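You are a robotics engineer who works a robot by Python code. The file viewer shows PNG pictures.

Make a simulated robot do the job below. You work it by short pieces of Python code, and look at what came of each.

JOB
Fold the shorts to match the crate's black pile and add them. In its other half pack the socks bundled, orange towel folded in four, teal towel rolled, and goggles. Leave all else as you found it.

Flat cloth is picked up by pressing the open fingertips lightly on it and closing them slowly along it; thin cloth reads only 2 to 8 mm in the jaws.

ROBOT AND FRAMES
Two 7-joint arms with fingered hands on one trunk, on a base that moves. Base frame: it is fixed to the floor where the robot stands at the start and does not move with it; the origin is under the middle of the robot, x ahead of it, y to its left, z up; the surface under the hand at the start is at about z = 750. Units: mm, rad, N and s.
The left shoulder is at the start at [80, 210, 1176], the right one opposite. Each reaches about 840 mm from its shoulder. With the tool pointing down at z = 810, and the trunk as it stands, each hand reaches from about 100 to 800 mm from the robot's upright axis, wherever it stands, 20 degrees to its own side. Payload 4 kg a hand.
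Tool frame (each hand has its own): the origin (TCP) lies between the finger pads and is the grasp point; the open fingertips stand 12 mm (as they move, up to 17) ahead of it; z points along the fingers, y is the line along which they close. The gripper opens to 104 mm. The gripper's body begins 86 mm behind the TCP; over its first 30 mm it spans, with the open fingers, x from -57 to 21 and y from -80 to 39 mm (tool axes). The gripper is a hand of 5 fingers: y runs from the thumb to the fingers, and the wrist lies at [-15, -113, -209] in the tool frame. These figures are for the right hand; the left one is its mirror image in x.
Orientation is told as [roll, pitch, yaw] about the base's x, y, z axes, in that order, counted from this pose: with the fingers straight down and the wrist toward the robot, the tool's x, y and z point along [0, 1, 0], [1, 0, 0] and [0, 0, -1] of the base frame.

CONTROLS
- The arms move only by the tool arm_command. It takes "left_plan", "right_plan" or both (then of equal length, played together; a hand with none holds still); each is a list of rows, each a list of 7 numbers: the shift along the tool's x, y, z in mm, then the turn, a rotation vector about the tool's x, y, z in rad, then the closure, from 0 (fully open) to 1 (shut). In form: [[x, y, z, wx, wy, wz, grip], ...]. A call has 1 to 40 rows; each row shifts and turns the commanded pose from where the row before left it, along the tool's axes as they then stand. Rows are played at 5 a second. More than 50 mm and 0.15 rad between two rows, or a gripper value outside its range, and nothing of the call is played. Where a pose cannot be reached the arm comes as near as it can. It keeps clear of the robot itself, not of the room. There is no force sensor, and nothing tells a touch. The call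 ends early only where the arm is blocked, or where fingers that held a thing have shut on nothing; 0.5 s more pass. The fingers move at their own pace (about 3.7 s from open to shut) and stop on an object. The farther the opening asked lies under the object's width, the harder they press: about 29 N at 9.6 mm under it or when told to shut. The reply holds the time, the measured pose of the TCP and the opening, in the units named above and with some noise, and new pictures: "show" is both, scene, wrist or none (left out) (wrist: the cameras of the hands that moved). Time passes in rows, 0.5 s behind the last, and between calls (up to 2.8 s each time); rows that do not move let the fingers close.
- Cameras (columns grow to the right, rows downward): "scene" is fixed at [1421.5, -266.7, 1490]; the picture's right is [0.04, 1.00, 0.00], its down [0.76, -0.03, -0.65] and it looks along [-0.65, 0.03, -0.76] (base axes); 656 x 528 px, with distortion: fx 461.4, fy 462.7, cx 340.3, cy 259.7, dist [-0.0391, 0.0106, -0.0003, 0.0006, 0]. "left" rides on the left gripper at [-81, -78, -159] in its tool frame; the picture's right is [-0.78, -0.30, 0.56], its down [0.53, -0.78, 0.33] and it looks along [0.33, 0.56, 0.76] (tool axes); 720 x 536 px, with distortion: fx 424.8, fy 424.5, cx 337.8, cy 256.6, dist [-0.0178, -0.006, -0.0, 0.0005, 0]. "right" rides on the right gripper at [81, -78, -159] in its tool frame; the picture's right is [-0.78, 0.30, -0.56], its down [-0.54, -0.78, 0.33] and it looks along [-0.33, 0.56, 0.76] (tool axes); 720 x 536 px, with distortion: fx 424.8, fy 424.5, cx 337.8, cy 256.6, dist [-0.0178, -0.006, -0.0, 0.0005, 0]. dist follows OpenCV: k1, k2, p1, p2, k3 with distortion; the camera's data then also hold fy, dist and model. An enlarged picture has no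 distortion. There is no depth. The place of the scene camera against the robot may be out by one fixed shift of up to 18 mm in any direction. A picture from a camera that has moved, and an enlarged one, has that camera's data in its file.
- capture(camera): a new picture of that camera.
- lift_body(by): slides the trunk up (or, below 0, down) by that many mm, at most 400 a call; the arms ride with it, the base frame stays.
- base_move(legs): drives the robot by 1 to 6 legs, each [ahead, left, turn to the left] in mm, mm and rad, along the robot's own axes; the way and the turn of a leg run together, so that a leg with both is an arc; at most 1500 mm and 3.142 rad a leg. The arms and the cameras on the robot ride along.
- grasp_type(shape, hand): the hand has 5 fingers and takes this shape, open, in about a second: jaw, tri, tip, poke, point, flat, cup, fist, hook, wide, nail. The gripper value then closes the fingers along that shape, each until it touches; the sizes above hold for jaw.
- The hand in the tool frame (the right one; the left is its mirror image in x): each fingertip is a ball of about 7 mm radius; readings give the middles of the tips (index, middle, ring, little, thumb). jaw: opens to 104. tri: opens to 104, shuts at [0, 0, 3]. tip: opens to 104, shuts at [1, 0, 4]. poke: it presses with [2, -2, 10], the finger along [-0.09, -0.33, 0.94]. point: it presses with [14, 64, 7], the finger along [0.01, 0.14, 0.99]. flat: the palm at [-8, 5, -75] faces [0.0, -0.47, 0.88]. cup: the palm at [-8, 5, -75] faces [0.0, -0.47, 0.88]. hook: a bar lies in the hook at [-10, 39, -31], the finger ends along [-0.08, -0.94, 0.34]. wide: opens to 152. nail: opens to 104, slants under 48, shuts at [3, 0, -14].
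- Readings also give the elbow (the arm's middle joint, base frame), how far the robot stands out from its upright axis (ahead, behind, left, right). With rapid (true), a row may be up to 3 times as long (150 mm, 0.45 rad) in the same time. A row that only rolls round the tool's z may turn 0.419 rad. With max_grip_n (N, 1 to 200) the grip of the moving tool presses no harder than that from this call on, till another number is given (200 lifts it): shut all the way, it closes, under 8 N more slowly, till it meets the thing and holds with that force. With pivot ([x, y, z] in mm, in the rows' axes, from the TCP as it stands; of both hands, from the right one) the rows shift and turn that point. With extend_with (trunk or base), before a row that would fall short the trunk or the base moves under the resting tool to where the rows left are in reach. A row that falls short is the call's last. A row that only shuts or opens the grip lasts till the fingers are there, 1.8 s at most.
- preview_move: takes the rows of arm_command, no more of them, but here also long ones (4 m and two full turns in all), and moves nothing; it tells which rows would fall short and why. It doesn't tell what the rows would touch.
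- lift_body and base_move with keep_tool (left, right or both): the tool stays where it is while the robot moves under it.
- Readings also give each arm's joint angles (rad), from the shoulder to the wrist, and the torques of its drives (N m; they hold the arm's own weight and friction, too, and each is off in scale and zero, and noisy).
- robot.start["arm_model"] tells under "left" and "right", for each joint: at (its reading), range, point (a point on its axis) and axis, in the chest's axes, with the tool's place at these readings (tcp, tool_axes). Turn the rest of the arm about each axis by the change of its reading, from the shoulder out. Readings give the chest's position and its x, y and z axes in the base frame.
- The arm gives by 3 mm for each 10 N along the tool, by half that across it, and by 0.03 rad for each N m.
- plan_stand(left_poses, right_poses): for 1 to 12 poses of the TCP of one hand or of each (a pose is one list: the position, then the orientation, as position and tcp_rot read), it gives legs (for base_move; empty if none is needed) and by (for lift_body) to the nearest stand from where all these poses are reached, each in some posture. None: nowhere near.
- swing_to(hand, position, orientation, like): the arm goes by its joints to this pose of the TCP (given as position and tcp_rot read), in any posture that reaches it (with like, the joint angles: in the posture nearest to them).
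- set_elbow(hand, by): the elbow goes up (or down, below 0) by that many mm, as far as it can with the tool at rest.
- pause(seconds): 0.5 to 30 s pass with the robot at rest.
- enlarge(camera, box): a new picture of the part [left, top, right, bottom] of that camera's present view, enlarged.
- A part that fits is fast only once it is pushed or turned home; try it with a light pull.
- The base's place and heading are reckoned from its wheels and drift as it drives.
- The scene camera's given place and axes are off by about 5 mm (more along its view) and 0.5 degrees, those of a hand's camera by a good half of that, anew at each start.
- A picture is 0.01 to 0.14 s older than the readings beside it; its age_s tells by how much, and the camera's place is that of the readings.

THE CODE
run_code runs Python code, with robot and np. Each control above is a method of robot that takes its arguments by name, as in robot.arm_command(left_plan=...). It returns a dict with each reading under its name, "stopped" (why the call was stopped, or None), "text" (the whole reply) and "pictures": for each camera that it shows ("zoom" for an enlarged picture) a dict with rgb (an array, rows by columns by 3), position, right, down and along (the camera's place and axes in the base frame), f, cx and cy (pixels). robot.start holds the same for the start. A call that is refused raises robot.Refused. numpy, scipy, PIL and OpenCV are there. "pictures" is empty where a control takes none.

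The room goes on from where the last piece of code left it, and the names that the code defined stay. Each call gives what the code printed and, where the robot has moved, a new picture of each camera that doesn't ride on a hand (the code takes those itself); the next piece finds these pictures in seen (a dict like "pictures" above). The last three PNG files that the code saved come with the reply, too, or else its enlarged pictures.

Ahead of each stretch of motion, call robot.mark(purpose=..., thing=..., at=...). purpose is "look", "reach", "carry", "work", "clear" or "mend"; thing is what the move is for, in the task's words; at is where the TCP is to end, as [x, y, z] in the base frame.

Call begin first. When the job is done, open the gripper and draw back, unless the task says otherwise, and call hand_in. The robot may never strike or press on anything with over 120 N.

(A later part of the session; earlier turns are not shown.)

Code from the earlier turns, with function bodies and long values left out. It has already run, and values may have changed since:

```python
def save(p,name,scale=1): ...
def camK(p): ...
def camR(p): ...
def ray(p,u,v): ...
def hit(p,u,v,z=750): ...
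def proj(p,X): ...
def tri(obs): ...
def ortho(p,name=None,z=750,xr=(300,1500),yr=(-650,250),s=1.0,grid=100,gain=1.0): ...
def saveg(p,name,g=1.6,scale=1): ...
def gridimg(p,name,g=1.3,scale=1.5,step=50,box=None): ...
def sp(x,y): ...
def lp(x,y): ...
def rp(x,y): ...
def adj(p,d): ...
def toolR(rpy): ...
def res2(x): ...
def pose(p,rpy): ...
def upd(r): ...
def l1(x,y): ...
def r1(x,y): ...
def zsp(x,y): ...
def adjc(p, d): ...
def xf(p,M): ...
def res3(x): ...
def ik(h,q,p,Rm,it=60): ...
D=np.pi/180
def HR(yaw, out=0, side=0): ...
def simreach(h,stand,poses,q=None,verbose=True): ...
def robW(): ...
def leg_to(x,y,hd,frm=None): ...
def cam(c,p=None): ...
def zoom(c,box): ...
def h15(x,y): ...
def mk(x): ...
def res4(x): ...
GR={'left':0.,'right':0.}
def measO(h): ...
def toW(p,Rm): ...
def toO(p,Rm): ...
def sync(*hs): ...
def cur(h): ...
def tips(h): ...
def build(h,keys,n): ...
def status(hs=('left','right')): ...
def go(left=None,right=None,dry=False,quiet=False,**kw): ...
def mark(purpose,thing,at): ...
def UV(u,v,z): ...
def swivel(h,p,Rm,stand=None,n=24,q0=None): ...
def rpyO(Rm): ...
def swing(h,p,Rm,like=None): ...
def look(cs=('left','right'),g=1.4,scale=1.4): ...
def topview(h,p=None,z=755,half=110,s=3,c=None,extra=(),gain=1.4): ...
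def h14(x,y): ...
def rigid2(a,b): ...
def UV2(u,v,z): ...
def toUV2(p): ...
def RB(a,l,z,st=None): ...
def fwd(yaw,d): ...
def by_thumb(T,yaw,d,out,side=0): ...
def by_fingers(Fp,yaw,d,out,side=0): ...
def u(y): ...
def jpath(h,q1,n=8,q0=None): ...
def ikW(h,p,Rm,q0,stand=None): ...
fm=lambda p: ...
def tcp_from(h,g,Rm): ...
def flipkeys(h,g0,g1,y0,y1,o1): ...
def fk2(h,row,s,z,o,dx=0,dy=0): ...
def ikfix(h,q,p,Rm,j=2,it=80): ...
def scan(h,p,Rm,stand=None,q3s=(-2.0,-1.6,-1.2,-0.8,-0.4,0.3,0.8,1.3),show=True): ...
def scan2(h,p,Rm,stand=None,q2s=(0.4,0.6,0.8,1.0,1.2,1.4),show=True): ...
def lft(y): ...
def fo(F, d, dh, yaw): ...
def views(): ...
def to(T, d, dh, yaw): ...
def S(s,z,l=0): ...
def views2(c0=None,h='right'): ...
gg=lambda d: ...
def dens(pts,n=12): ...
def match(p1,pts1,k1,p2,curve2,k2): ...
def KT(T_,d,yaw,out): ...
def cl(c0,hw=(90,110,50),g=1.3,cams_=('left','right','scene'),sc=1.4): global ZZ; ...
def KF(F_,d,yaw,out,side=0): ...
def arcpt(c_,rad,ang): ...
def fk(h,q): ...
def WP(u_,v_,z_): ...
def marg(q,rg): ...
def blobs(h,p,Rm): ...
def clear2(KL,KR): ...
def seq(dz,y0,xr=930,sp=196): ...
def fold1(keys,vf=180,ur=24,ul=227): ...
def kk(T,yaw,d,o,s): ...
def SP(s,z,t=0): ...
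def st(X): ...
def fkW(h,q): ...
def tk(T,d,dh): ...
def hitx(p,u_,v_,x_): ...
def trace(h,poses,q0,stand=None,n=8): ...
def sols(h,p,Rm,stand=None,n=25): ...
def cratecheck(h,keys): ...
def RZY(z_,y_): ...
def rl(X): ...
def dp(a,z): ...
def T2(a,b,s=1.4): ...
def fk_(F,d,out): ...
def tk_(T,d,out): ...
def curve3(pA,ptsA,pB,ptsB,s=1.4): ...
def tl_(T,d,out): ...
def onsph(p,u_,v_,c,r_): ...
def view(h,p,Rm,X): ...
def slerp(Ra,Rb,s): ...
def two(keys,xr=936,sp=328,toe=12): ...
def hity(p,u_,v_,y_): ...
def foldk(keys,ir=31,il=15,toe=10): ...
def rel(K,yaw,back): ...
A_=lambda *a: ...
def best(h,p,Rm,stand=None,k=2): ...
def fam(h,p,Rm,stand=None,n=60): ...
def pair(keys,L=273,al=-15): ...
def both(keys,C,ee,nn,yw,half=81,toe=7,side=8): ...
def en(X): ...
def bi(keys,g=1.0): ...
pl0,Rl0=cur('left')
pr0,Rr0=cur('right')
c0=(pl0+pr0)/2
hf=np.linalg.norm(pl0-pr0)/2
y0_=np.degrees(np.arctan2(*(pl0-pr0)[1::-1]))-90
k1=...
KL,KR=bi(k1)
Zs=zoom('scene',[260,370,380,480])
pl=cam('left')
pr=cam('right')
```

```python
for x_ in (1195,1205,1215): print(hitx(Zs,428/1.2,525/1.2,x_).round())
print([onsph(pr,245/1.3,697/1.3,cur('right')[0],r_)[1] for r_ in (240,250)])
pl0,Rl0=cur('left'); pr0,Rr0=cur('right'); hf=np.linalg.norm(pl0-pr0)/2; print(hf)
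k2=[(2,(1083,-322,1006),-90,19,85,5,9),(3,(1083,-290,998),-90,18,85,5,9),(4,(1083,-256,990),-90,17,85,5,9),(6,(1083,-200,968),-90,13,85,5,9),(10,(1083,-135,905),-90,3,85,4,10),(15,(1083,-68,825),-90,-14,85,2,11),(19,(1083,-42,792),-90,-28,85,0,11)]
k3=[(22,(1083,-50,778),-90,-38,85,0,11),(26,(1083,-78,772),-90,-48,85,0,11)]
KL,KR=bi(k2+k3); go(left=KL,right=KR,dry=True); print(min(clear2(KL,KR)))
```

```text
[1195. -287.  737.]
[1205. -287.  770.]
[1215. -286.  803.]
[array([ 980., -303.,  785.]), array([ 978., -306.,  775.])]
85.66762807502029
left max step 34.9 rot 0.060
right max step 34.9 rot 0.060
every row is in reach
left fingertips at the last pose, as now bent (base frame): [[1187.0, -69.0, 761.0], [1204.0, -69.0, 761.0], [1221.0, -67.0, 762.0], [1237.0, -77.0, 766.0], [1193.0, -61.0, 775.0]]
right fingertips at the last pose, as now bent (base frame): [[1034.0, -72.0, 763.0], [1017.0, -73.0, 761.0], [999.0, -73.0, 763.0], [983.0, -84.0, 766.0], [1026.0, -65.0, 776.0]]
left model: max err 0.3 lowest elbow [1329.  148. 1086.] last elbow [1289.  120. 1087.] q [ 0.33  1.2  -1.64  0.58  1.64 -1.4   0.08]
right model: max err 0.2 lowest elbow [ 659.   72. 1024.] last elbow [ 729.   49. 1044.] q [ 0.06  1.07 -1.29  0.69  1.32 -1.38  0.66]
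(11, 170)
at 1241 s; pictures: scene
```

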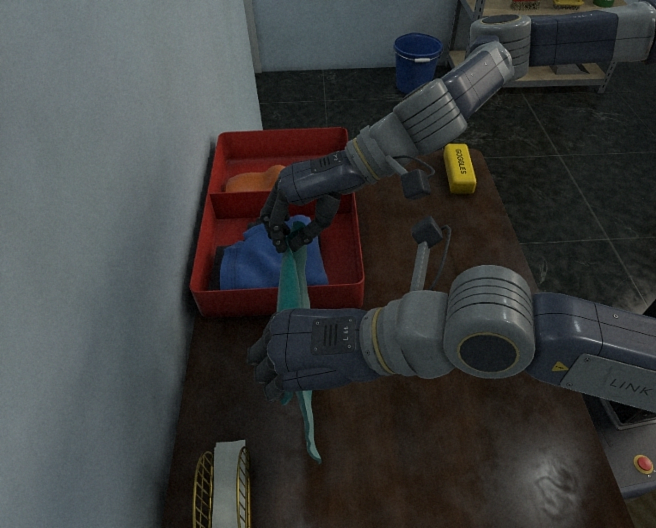

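```python
KL,KR=bi(k2[:5]); r=go(left=KL,right=KR)
Zs=zoom('scene',[280,280,480,480]); saveg(Zs,'s3.png',1.5,1.3)
pl=cam('left'); pr=cam('right'); saveg(pl,'s1.png',1.3,1.1); saveg(pr,'s2.png',1.3,1.1)
```

```text
left at [1167.6 -135.2  904.1] off [-0.4 -0.2 -0.9] rot off [ 0.1 -0.2  0.1] open 8.5 elbow [1401.  231. 1108.] q [ 0.9   1.28 -1.61  1.58  1.02 -0.86  0.66] tq [0.03, 10.92, 5.6, 2.1, -0.35, 0.85, -0.01]
   tips [[-6.1, 11.2, 4.0], [10.5, 9.7, 1.5], [27.0, 6.5, -0.3], [42.5, 7.3, -12.7], [-1.9, -3.3, 0.9]] low z [894.7 894.3 893.1 902.7 896.4]
right at [ 998.5 -134.6  905. ] off [0.5 0.4 0. ] rot off [ 0.4 -0.3  0.1] open 8.2 elbow [ 646.   49. 1070.] q [ 0.36  1.15 -1.48  1.57  0.54 -1.29  1.36] tq [0.63, 10.99, 6.81, 3.8, -0.55, 0.51, -0.04]
   tips [[6.2, 10.9, 3.3], [-11.1, 10.8, 3.7], [-27.8, 6.8, -0.1], [-43.4, 7.5, -11.7], [1.4, -3.5, -0.2]] low z [896.4 892.9 893.4 902.1 898.3]
t 1243.6 chest z 1192.6
at 1244 s; pictures: scene, s3.png, s1.png, s2.png
```

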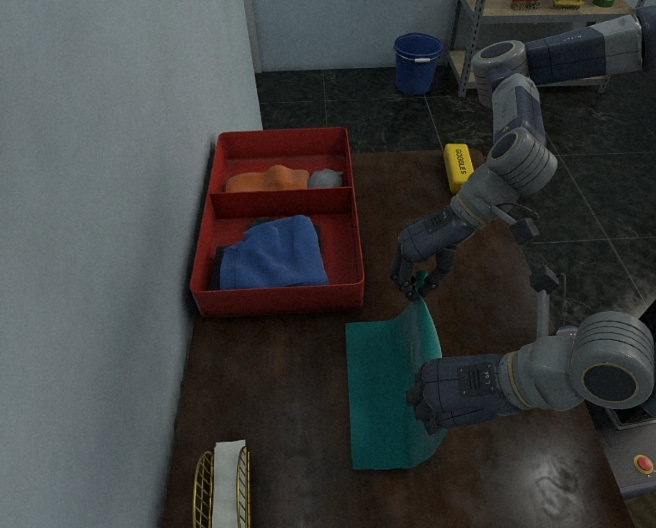

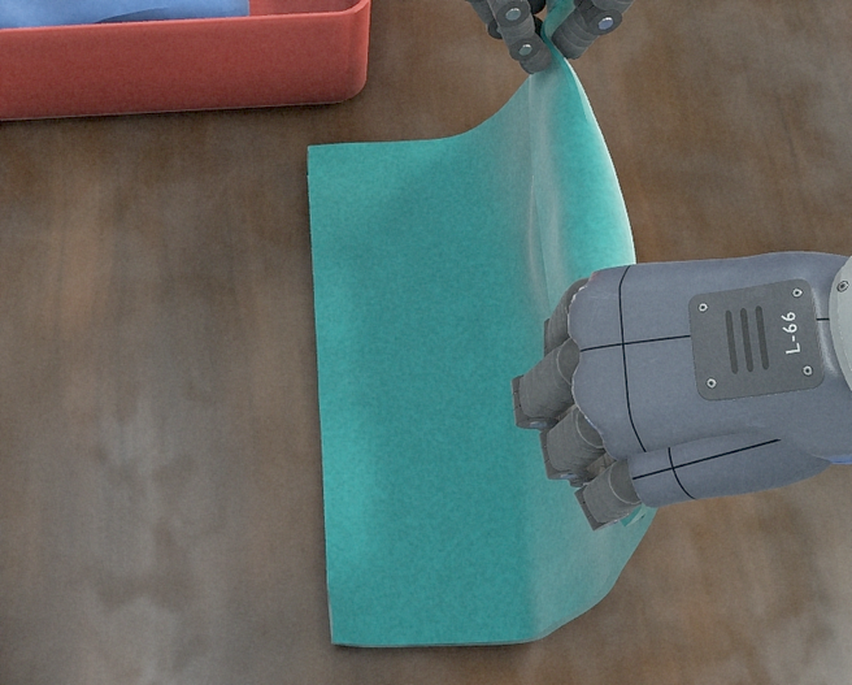

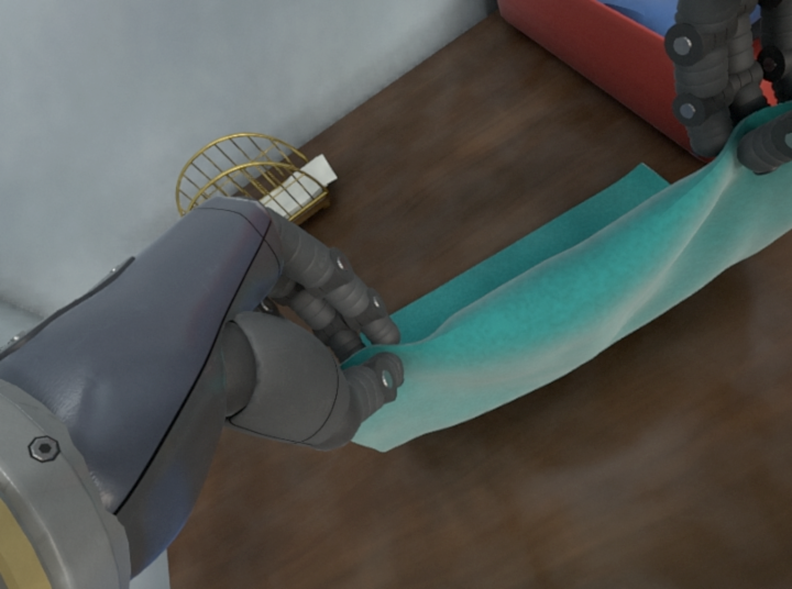

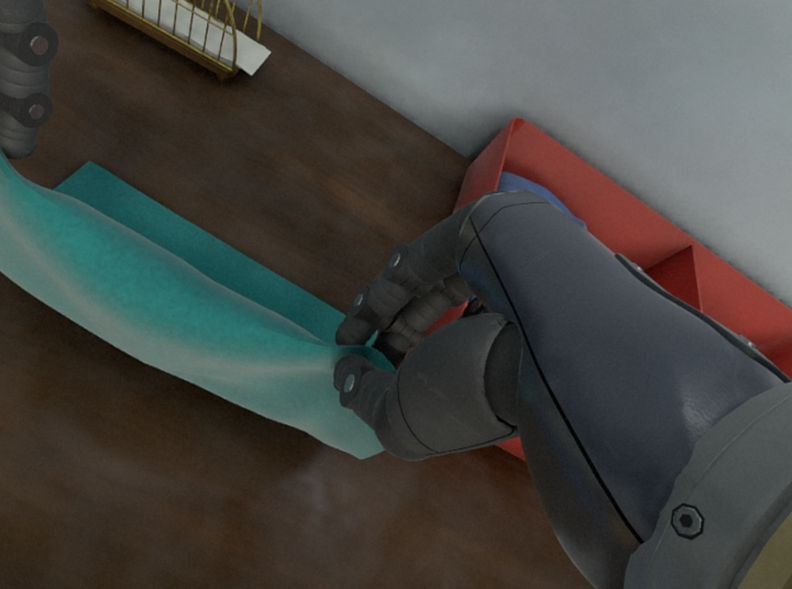

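```python
k2b=[(5,(1083,-68,825),-90,-14,85,2,11),(9,(1083,-40,790),-90,-30,85,0,11)]
KL,KR=bi(k2b); r=go(left=KL,right=KR)
Zs=zoom('scene',[410,290,560,490]); saveg(Zs,'s3.png',1.5,1.3)
pl=cam('left'); pr=cam('right'); saveg(pl,'s1.png',1.3,1.2); saveg(pr,'s2.png',1.3,1.2)
```

```text
left at [1167.9  -40.3  790.1] off [-0.1 -0.3  0.1] rot off [-0.  -0.2  0.2] open 8.2 elbow [1379.  206. 1089.] q [ 0.78  1.21 -1.74  1.32  1.36 -1.13  0.46] tq [0.28, 11.03, 4.76, 2.54, 0.02, 0.32, -0.02]
   tips [[-6.1, 11.2, 4.0], [11.1, 9.4, 2.0], [27.0, 6.5, -0.3], [42.5, 7.3, -12.7], [-2.1, -5.3, 1.8]] low z [775.3 774.7 775.1 782.4 784.6]
right at [998.5 -39.5 791. ] off [0.5 0.5 1. ] rot off [ 0.2 -0.2 -0.1] open 4.8 elbow [ 660.   73. 1023.] q [ 0.33  0.97 -1.46  1.34  0.94 -1.31  1.13] tq [0.37, 11.01, 6.01, 4.35, 0.01, 0.48, 0.0]
   tips [[5.6, 10.2, 3.9], [-11.5, 9.1, 3.0], [-28.3, 3.8, 0.1], [-42.0, 5.8, -12.2], [1.0, -5.6, 0.8]] low z [776.7 774.7 776.5 783.3 786.3]
t 1246.9 chest z 1192.8
at 1247 s; pictures: scene, s3.png, s1.png, s2.png
```

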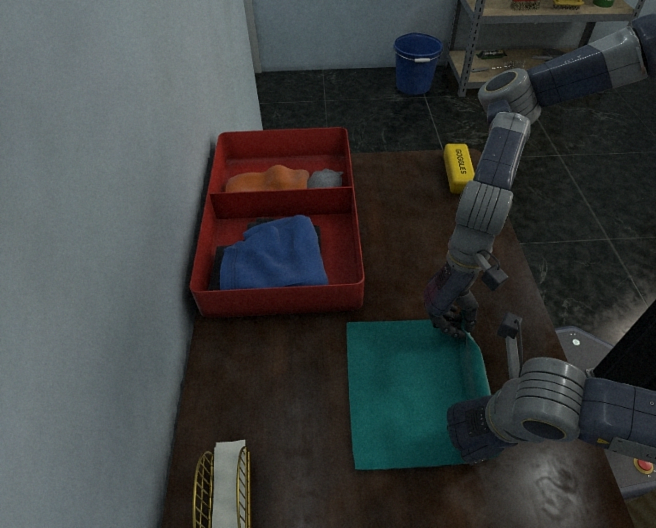

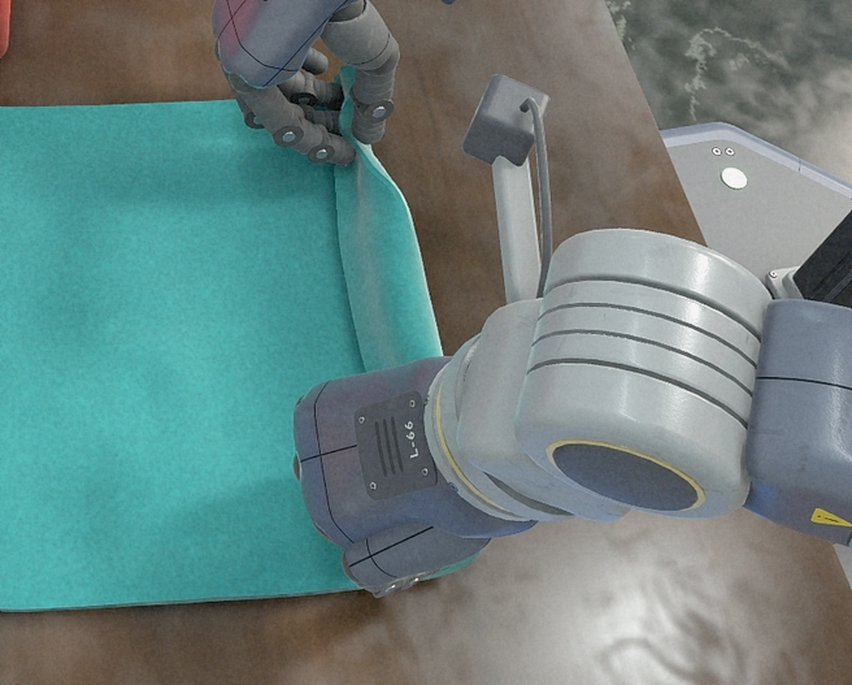

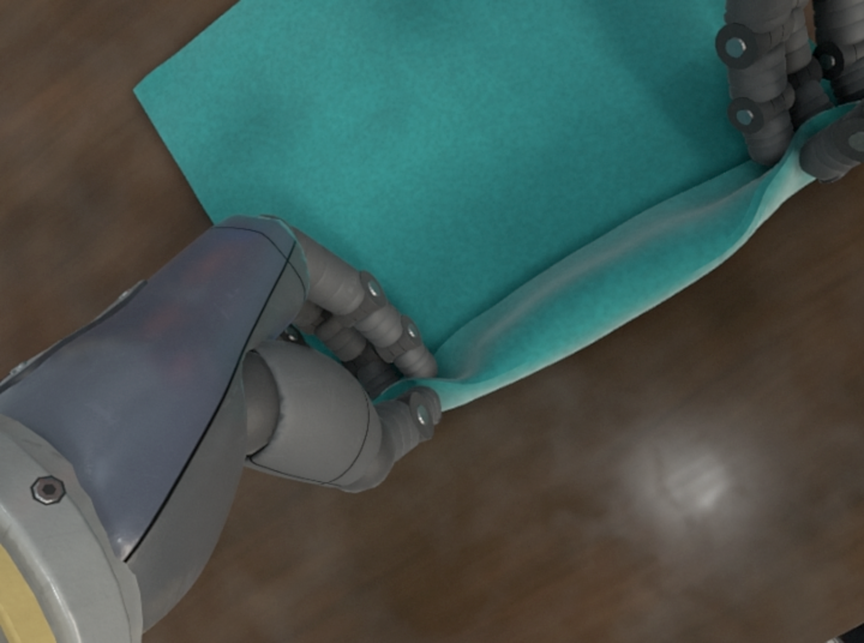

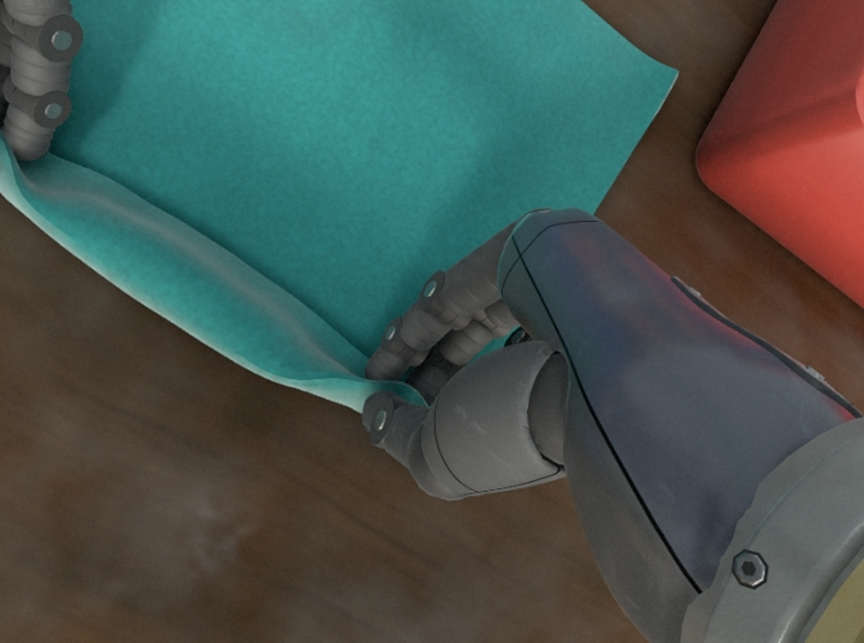

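```python
def c3(pA,sA,ptsA,pB,sB,ptsB):
    ptsB=np.array(ptsB,float); tt=np.linspace(0,len(ptsB)-1,200); B=np.c_[np.interp(tt,range(len(ptsB)),ptsB[:,0]),np.interp(tt,range(len(ptsB)),ptsB[:,1])]
    for a in ptsA:
        b_=min((tri([(pA,a[0]/sA,a[1]/sA),(pB,b[0]/sB,b[1]/sB)]) for b in B),key=lambda r:r[1][0]); print(a,b_[0].round(1),round(b_[1][0],2))
c3(Zs,1.3,[(335,180),(339,240),(350,300),(361,365)],pl,1.2,[(440,345),(480,310),(540,273),(600,240),(660,203),(750,162)])
c3(Zs,1.3,[(335,180),(339,240),(350,300),(361,365)],pr,1.2,[(50,155),(110,180),(180,225),(250,270),(320,320),(365,355)])
print('rear'); c3(Zs,1.3,[(408,205),(425,270),(440,345)],pl,1.2,[(450,408),(520,378),(600,338),(680,290),(740,250)])
```

```text
(335, 180) [1014.4  -47.4  765.8] 0.07
(339, 240) [1047.7  -52.1  763.8] 0.05
(350, 300) [1079.6  -53.2  762.2] 0.09
(361, 365) [1113.   -54.9  761.6] 0.06
(335, 180) [1014.4  -47.3  765.6] 0.06
(339, 240) [1043.7  -49.7  756. ] 0.0
(350, 300) [1077.   -51.3  756.5] 0.04
(361, 365) [1107.7  -51.3  749.2] 0.05
rear
(408, 205) [1046.7  -23.9  795.5] 0.07
(425, 270) [1079.9  -22.9  791.9] 0.01
(440, 345) [1116.8  -24.5  789.4] 0.01
at 1247 s; pictures: none, as the robot has not moved
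```

```python
k3=[(3,(1083,-46,783),-90,-35,85,0,11),(7,(1083,-62,780),-90,-43,85,0,11),(11,(1083,-80,774),-90,-51,85,0,11)]
KL,KR=bi(k3); go(left=KL,right=KR,dry=True)
r=go(left=KL,right=KR)
Zs=zoom('scene',[400,290,550,490]); saveg(Zs,'s3.png',1.5,1.3)
pl=cam('left'); pr=cam('right'); saveg(pl,'s1.png',1.3,1.2); saveg(pr,'s2.png',1.3,1.2)
```

```text
left max step 5.0 rot 0.035
right max step 5.0 rot 0.035
every row is in reach
left fingertips at the last pose, as now bent (base frame): [[1187.0, -70.0, 764.0], [1204.0, -70.0, 764.0], [1221.0, -69.0, 764.0], [1237.0, -79.0, 767.0], [1193.0, -62.0, 777.0]]
right fingertips at the last pose, as now bent (base frame): [[1034.0, -73.0, 766.0], [1017.0, -73.0, 764.0], [999.0, -73.0, 766.0], [984.0, -84.0, 769.0], [1026.0, -65.0, 779.0]]
left model: max err 0.1 lowest elbow [1364.  184. 1087.] last elbow [1268.  109. 1087.] q [ 0.25  1.2  -1.61  0.43  1.66 -1.46  0.01]
right model: max err 0.0 lowest elbow [ 665.   72. 1023.] last elbow [ 744.   47. 1050.] q [ 0.    1.09 -1.25  0.56  1.36 -1.41  0.59]
left at [1167.7  -80.4  775.9] off [-0.3 -0.4  1.9] rot off [-0.4 -0.2  0.4] open 6.4 elbow [1272.  113. 1086.] q [ 0.27  1.21 -1.59  0.47  1.63 -1.46  0.04] tq [0.37, 12.23, 1.84, 1.06, -0.27, 0.58, -0.08]
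   tips [[-6.6, 10.4, 4.2], [10.9, 7.4, 2.0], [27.0, 5.5, -0.4], [43.1, 6.3, -12.2], [-1.3, -6.7, 1.0]] low z [759.6 760.  759.9 763.6 773.6]
right at [998.4 -78.7 775.7] off [0.4 1.3 1.7] rot off [ 0.2 -0.4 -0. ] open 4.6 elbow [ 740.   48. 1047.] q [ 0.01  1.08 -1.23  0.59  1.34 -1.42  0.6 ] tq [0.27, 13.1, 2.99, 2.74, -0.03, 0.45, -0.04]
   tips [[6.2, 9.5, 4.5], [-11.2, 7.1, 3.3], [-28.3, 3.8, 0.1], [-42.0, 5.8, -12.2], [1.7, -5.6, 2.2]] low z [759.9 759.  760.1 763.5 772. ]
t 1249.7 chest z 1192.9
at 1250 s; pictures: scene, s3.png, s1.png, s2.png
```

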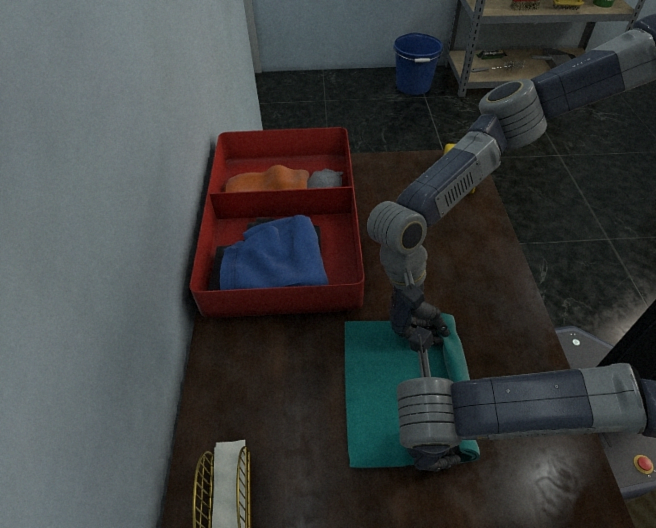

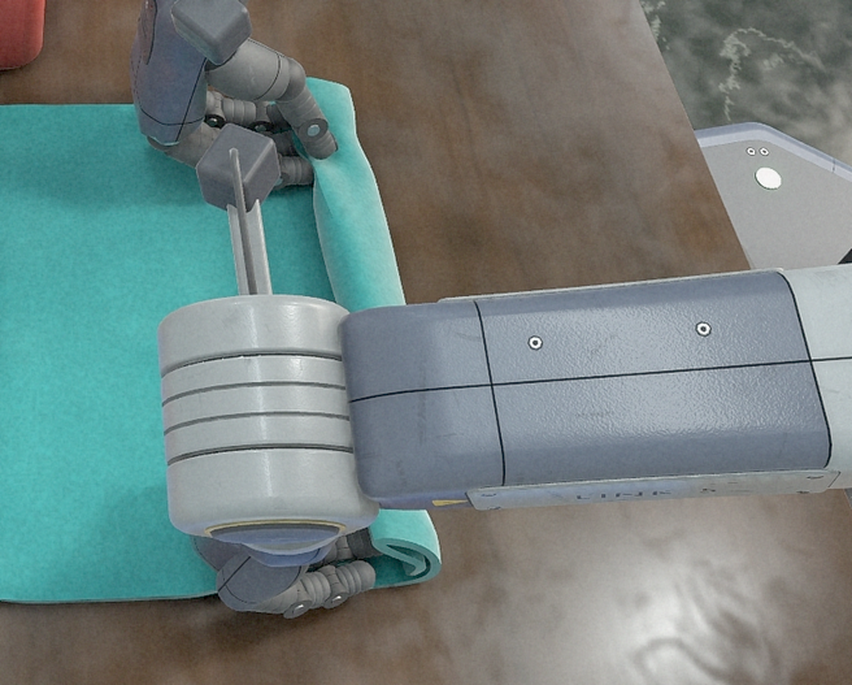

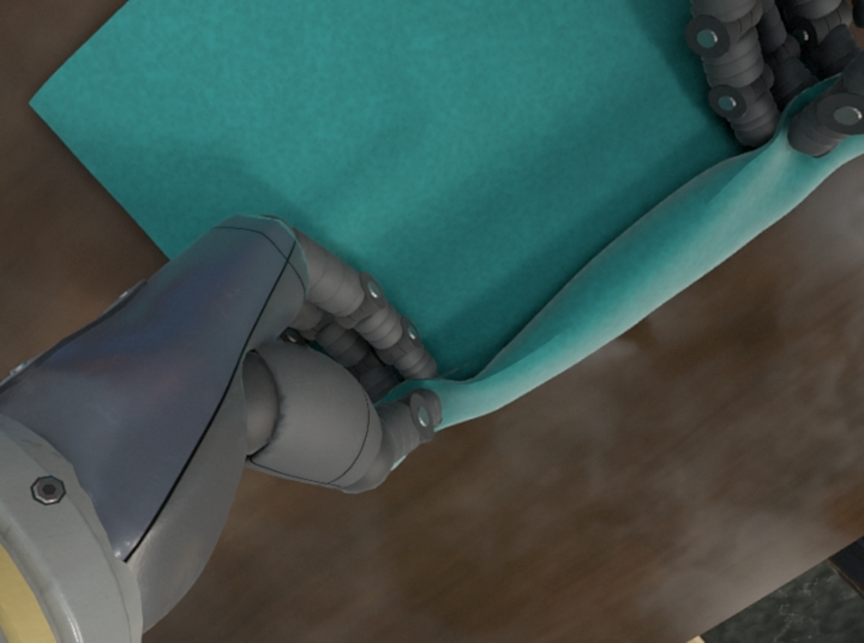

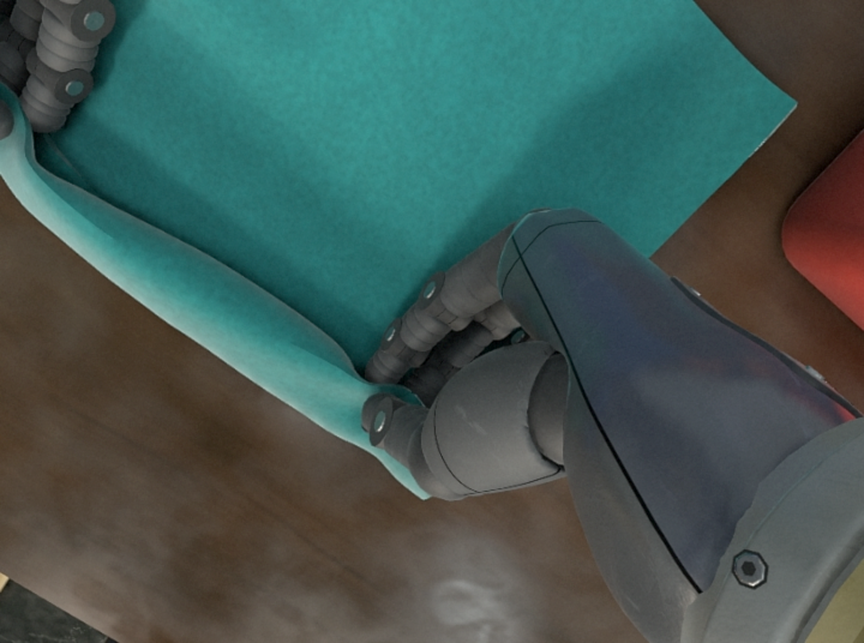

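```python
Zs=zoom('scene',[435,430,495,480]); saveg(Zs,'s3.png',1.5,1.2)
Zr=zoom('right',[0,60,200,210]); saveg(Zr,'s2.png',1.5,1.2)
Zl=zoom('left',[300,240,500,390]); saveg(Zl,'s1.png',1.5,1.2)
```

```text
at 1250 s; pictures: s3.png, s2.png, s1.png
```

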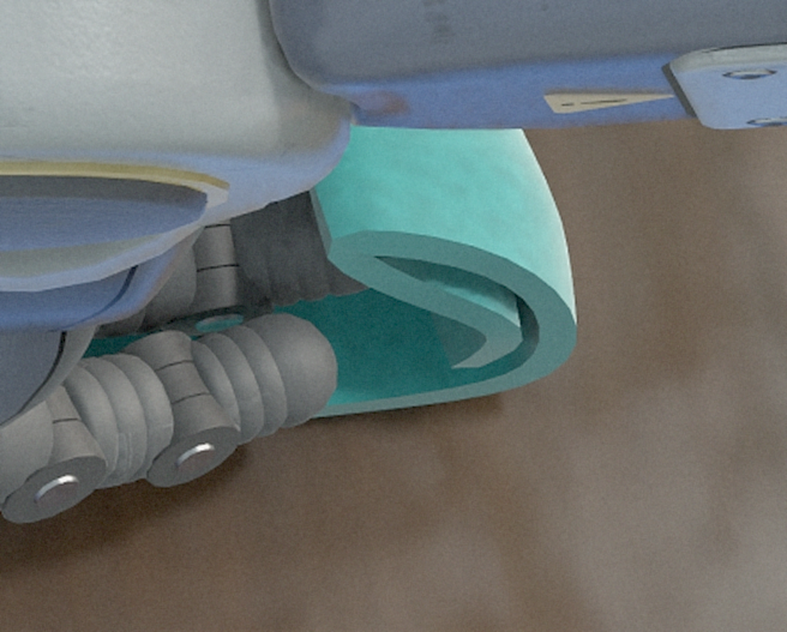

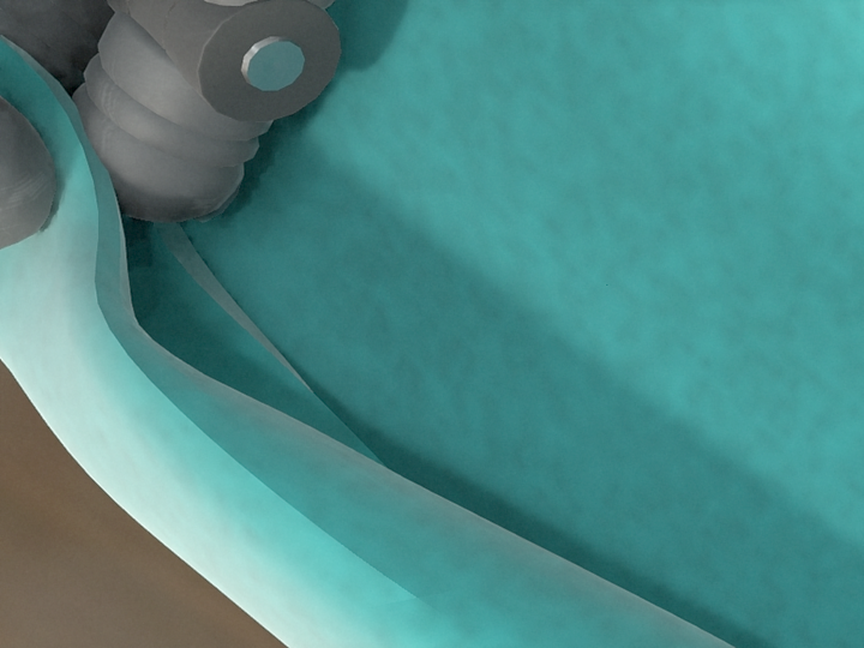

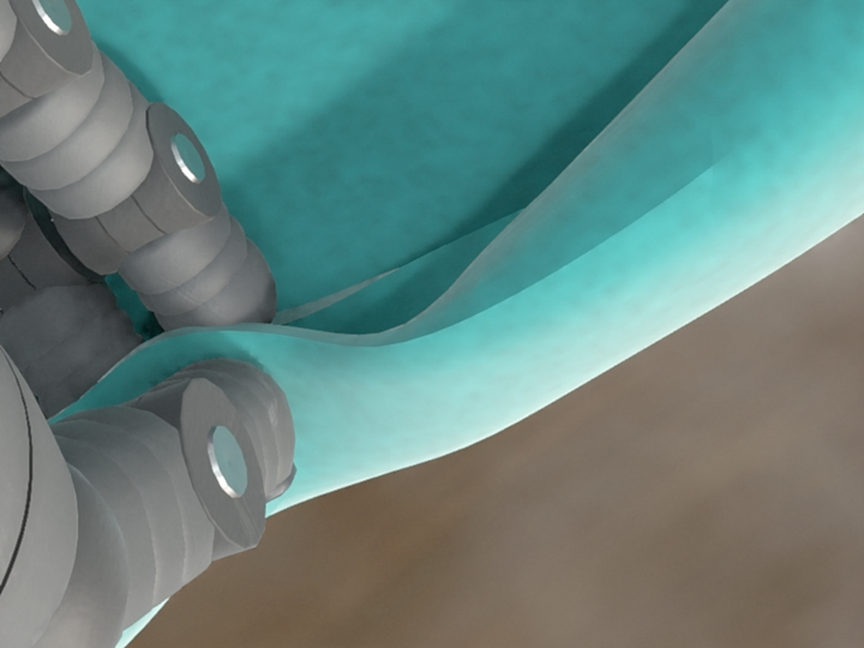

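```python
print(np.round(tips('left')[[0,1,4]],1),np.round(tips('right')[[0,1,4]],1))
def thk(keys,half=85,toe=0,side=11,xc=1083):
    KL=[];KR=[]
    for k in keys:
        n_,y_,z_,d_,o_=k[:5]; hf_,toe_,side_=k[5:8] if len(k)>5 else (half,toe,side)
        KR.append((n_,)+by_thumb((xc-hf_,y_,z_),-90+toe_,d_,o_,side_)); KL.append((n_,)+by_thumb((xc+hf_,y_,z_),-90-toe_,d_,o_,-side_))
    return KL,KR
KL,KR=thk([(1,-75,780,18,-50),(4,-78,780,28,-35),(7,-81,777,42,-18),(9,-83,774,48,-10),(12,-84,800,56,-5)])
for k in KR: print(k[0],k[1].round(),(k[1]+k[2]@A_(-11,(14+104*(1-k[3]))/2,4)).round())
go(left=KL,right=KR,dry=True); print(min(clear2(KL,KR)))
```

```text
[[1159.2  -83.8  766.6]
 [1177.1  -83.5  767. ]
 [1167.2  -75.3  780.6]] [[1006.5  -81.2  766.9]
 [ 989.   -80.6  766. ]
 [ 999.5  -73.5  779. ]]
1 [999. -83. 775.] [990. -86. 764.]
4 [999. -91. 775.] [ 990. -100.  761.]
7 [ 999. -102.  773.] [ 990. -121.  761.]
9 [ 998. -107.  773.] [ 989. -130.  763.]
12 [ 998. -112.  801.] [ 988. -140.  792.]
left max step 13.9 rot 0.099
right max step 13.9 rot 0.099
every row is in reach
left fingertips at the last pose, as now bent (base frame): [[1189.0, -108.0, 797.0], [1206.0, -104.0, 796.0], [1222.0, -102.0, 795.0], [1241.0, -104.0, 803.0], [1194.0, -92.0, 800.0]]
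right fingertips at the last pose, as now bent (base frame): [[1033.0, -110.0, 798.0], [1017.0, -109.0, 795.0], [999.0, -107.0, 795.0], [983.0, -110.0, 804.0], [1027.0, -96.0, 800.0]]
left model: max err 0.3 lowest elbow [1379.  220. 1068.] last elbow [1387.  228. 1074.] q [ 0.86  1.15 -1.76  1.42  0.99 -0.77  0.67]
right model: max err 0.2 lowest elbow [ 660.   77. 1020.] last elbow [ 655.   74. 1025.] q [ 0.35  0.97 -1.56  1.41  0.48 -1.15  1.39]
(11, 168)
at 1250 s; pictures: scene
```

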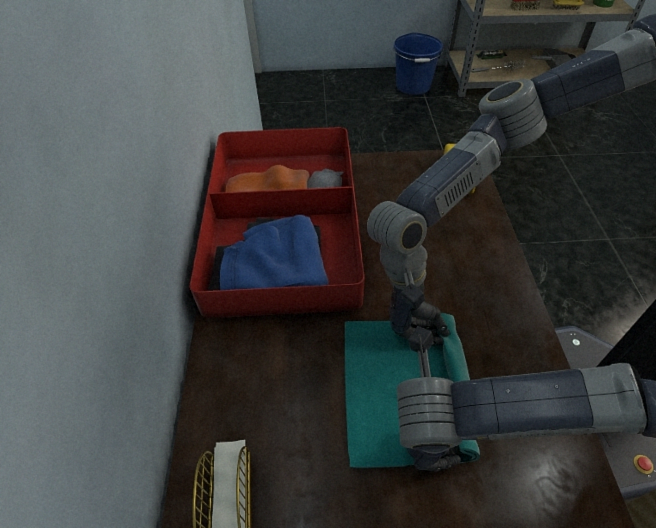

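```python
KL,KR=thk([(1,-75,782,18,-50),(4,-77,783,28,-34),(7,-80,779,42,-16),(9,-83,775,48,-8),(12,-84,802,56,-4)])
mark('clear','teal towel',KR[-1][1].tolist())
r=go(left=KL,right=KR,max_grip_n=200)
Zs=zoom('scene',[400,290,550,490]); saveg(Zs,'s3.png',1.5,1.3)
pl=cam('left'); pr=cam('right'); saveg(pl,'s1.png',1.3,1.2); saveg(pr,'s2.png',1.3,1.2)
```

```text
left at [1168.3 -111.7  803.1] off [0.1 0.5 0.1] rot off [ 0.1 -0.2  0.3] open 41.6 elbow [1390.  231. 1079.] q [ 0.88  1.17 -1.78  1.46  0.96 -0.76  0.72] tq [0.92, 10.2, 5.29, 3.19, -0.28, 0.64, -0.09]
   tips [[-6.4, 28.1, 3.7], [11.0, 28.3, 4.0], [26.9, 28.6, -0.5], [43.2, 31.2, -11.8], [0.2, -29.0, 3.1]] low z [791.7 788.1 789.5 797.4 795.1]
right at [ 998.1 -111.4  803.6] off [0.3 0.7 0.6] rot off [ 0.3 -0.4 -0.1] open 40.6 elbow [ 652.   72. 1027.] q [ 0.36  0.99 -1.58  1.44  0.47 -1.16  1.43] tq [0.8, 10.77, 6.23, 5.22, -0.4, 0.46, -0.03]
   tips [[5.5, 27.9, 4.4], [-11.1, 27.7, 3.6], [-28.2, 29.5, -0.1], [-43.4, 31.0, -12.3], [0.2, -29.2, 3.1]] low z [791.3 788.9 789.  797.8 795.7]
t 1252.6 chest z 1192.8
at 1253 s; pictures: scene, s3.png, s1.png, s2.png
```

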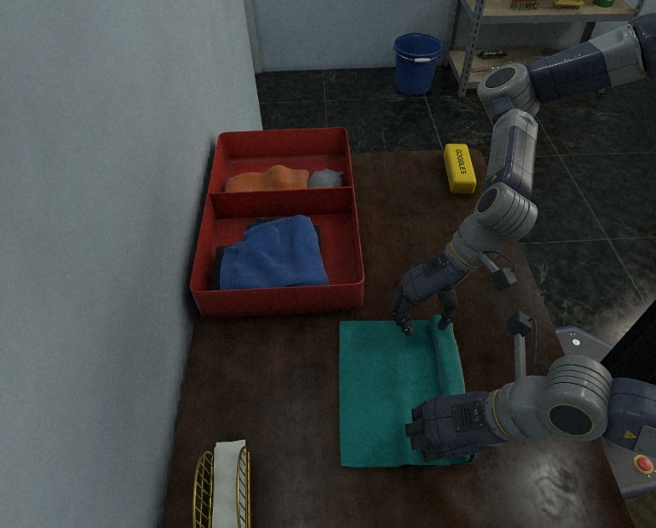

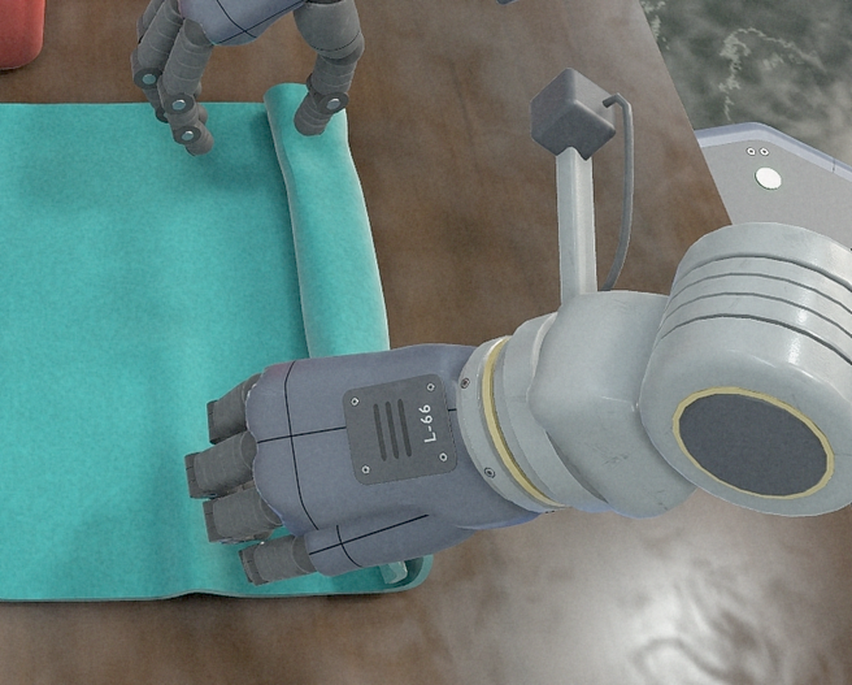

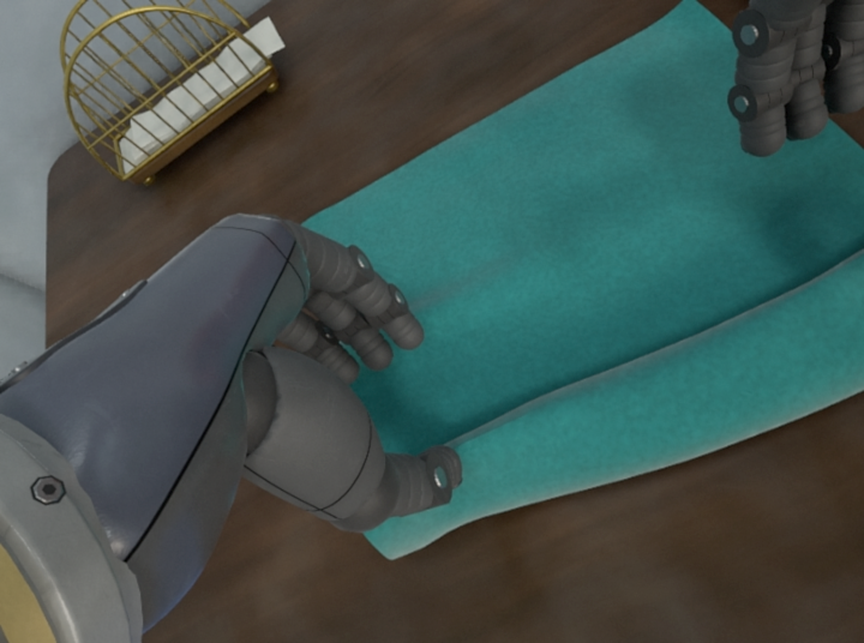

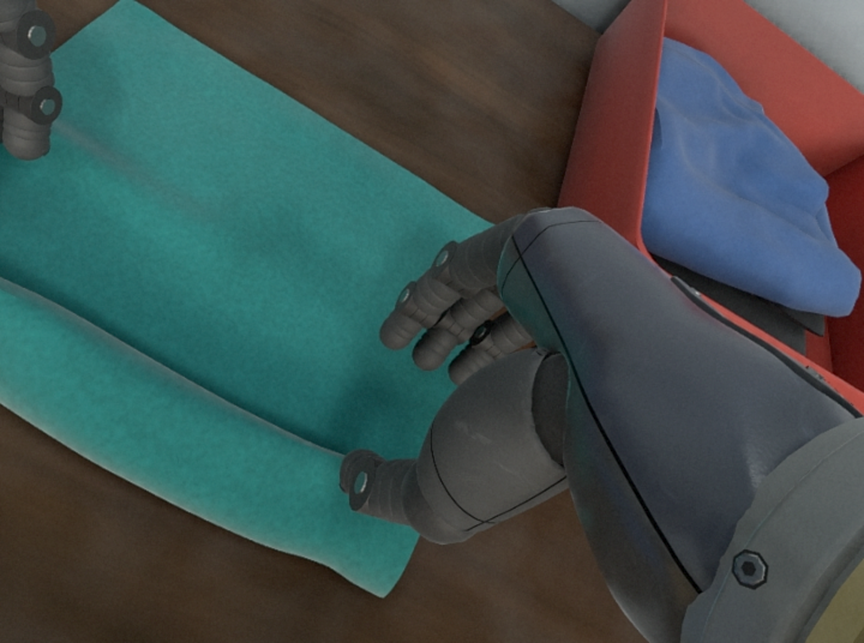

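```python
mark('reach','teal towel',[1015,-10,730])
try:
    r=robot.grasp_type(shape='flat',hand='both'); upd(r)
except robot.Refused as e:
    print(e)
    for h_ in ('left','right'): r=robot.grasp_type(shape='flat',hand=h_); upd(r)
GR['left']=GR['right']=0.0
status()
Zs=zoom('scene',[330,250,600,500]); saveg(Zs,'s3.png',1.5,1.3)
pl=cam('left'); pr=cam('right'); saveg(pl,'s1.png',1.3,1.2); saveg(pr,'s2.png',1.3,1.2)
```

```text
no such shape or hand
left at [1168.6 -111.7  803. ] off [ 0.4  0.4 -0. ] rot off [ 0.2 -0.2  0.3] open 0.0 elbow [1390.  231. 1080.] q [ 0.88  1.17 -1.78  1.46  0.96 -0.76  0.72] tq [0.57, 10.34, 5.23, 2.87, -0.39, 0.84, -0.03]
   tips [[-12.0, 95.9, -24.0], [11.6, 106.1, -19.0], [32.1, 98.5, -23.4], [55.6, 75.6, -37.0], [-41.9, 55.8, -46.9]] low z [814.9 804.8 805.8 816.4 845.8]
right at [ 997.7 -111.1  803.9] off [-0.1  1.   0.9] rot off [ 0.3 -0.4 -0.1] open 96.0 elbow [ 651.   72. 1027.] q [ 0.36  0.99 -1.58  1.44  0.47 -1.16  1.43] tq [0.53, 10.47, 6.07, 4.84, -0.51, 0.6, -0.02]
   tips [[12.1, 92.7, -20.0], [-10.2, 100.7, -14.6], [-31.8, 90.0, -15.7], [-53.4, 69.6, -28.9], [45.9, 52.7, -46.0]] low z [812.1 801.8 799.4 809.5 847.1]
t 1254.5 chest z 1192.8
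at 1254 s; pictures: scene, s3.png, s1.png, s2.png
```

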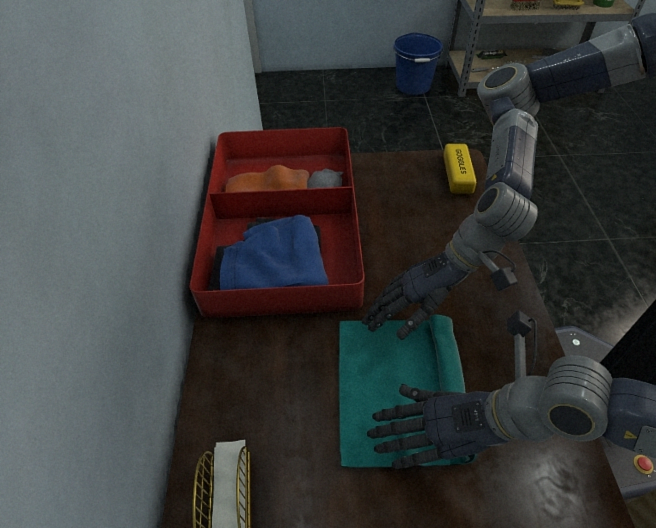

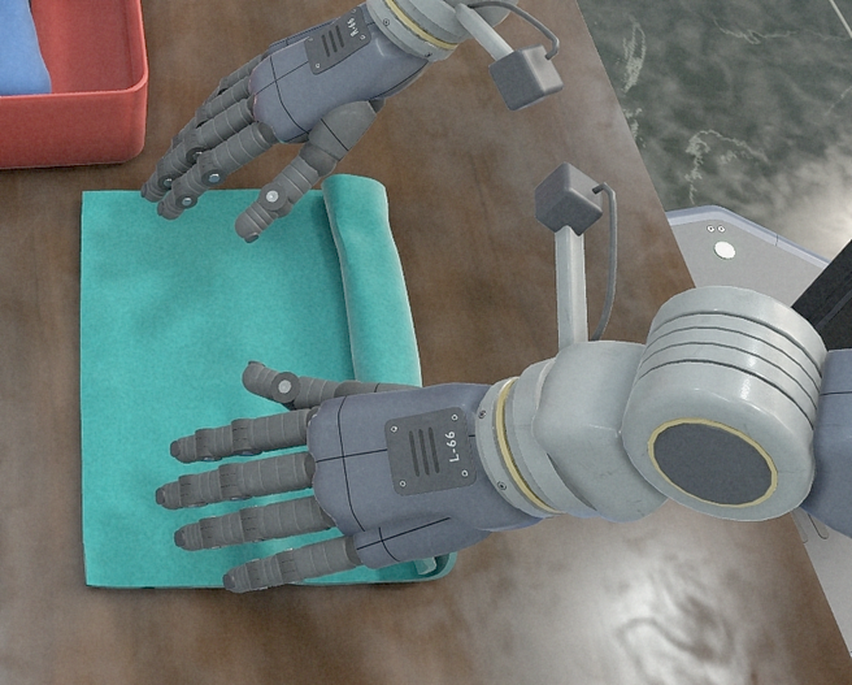

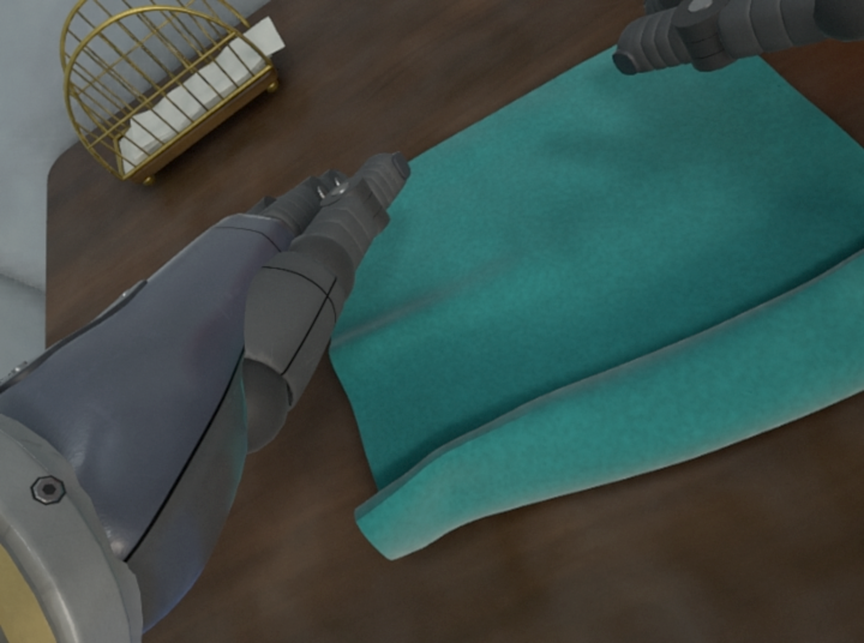

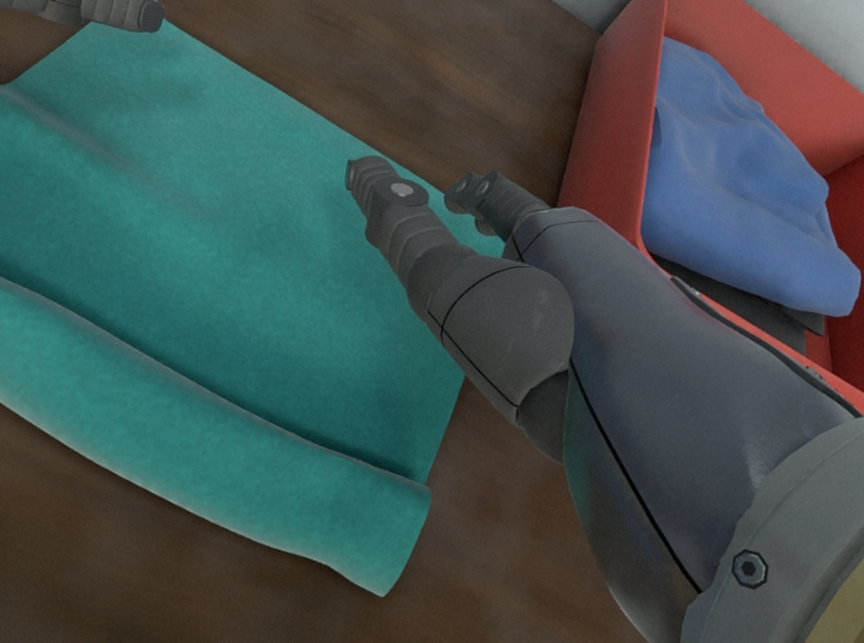

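```python
print('front'); c3(Zs,1.3,[(324,182),(331,230),(342,280),(349,330),(354,375)],pr,1.2,[(430,488),(340,455),(250,412),(160,362),(70,312),(0,277)])
print('rear'); c3(Zs,1.3,[(384,188),(392,235),(408,285),(416,335),(421,380)],pr,1.2,[(385,597),(300,560),(200,518),(100,466),(0,408)])
print('front L'); c3(Zs,1.3,[(342,280),(349,330),(354,375)],pl,1.2,[(357,512),(450,445),(550,397),(650,358),(760,308),(864,252)])
# circle fit from silhouette tangents at a few x
def tang(p,s,pts,x0):
    o=np.array(p['position'],float); rs_=[ray(p,a/s,b/s) for a,b in pts]; out=[]
    for r1,r2 in zip(rs_[:-1],rs_[1:]):
        n_=np.cross(r1,r2); n_/=np.linalg.norm(n_); h1=hit(p,*(np.array(pts[len(out)])/s),770); h2=hit(p,*(np.array(pts[len(out)+1])/s),770)
        out.append((round((h1[0]+h2[0])/2),round((h1[1]+h2[1])/2,1),round(np.degrees(np.arctan2(o[1]-h1[1],o[2]-770)))))
    return out
print('L front',tang(pl,1.2,[(357,512),(450,445),(550,397),(650,358),(760,308),(864,252)],0))
print('L rear',tang(pl,1.2,[(392,560),(470,522),(570,497),(680,463),(780,425),(864,392)],0))
print('R front',tang(pr,1.2,[(430,488),(340,455),(250,412),(160,362),(70,312),(0,277)],0))
print('R rear',tang(pr,1.2,[(385,597),(300,560),(200,518),(100,466),(0,408)],0))
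print('far edge',hit(Zs,83/1.3,192/1.3,754).round(),hit(Zs,87/1.3,585/1.3,754).round())
```

```text
front
(324, 182) [964.9 -93.8 775.7] 0.02
(331, 230) [995.8 -93.1 765.8] 0.16
(342, 280) [1033.4  -92.6  766.7] 0.02
(349, 330) [1067.9  -94.3  766.4] 0.04
(354, 375) [1096.9  -96.3  765. ] 0.03
rear
(384, 188) [962.9 -50.4 762.1] 0.1
(392, 235) [996.2 -50.8 756.6] 0.0
(408, 285) [1037.4  -50.4  764. ] 0.08
(416, 335) [1071.6  -52.5  763.1] 0.02
(421, 380) [1099.7  -54.9  760. ] 0.01
front L
(342, 280) [1034.1  -93.   768.3] 0.16
(349, 330) [1068.5  -94.4  767.1] 0.23
(354, 375) [1097.4  -96.5  765.9] 0.13
L front [(1193, np.float64(-93.3), 12), (1145, np.float64(-97.5), 15), (1101, np.float64(-95.6), 14), (1058, np.float64(-93.2), 14), (1016, np.float64(-93.3), 13)]
L rear [(1191, np.float64(-66.1), 6), (1153, np.float64(-63.3), 6), (1112, np.float64(-57.8), 5), (1074, np.float64(-54.4), 3), (1042, np.float64(-52.6), 3)]
R front [(982, np.float64(-93.5), 13), (1023, np.float64(-91.8), 12), (1063, np.float64(-93.1), 12), (1101, np.float64(-95.4), 13), (1134, np.float64(-96.7), 13)]
R rear [(983, np.float64(-50.4), 1), (1021, np.float64(-50.4), 1), (1061, np.float64(-51.6), 1), (1099, np.float64(-54.7), 2)]
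far edge [ 951. -255.  754.] [1207. -264.  754.]
at 1254 s; pictures: none, as the robot has not moved
```

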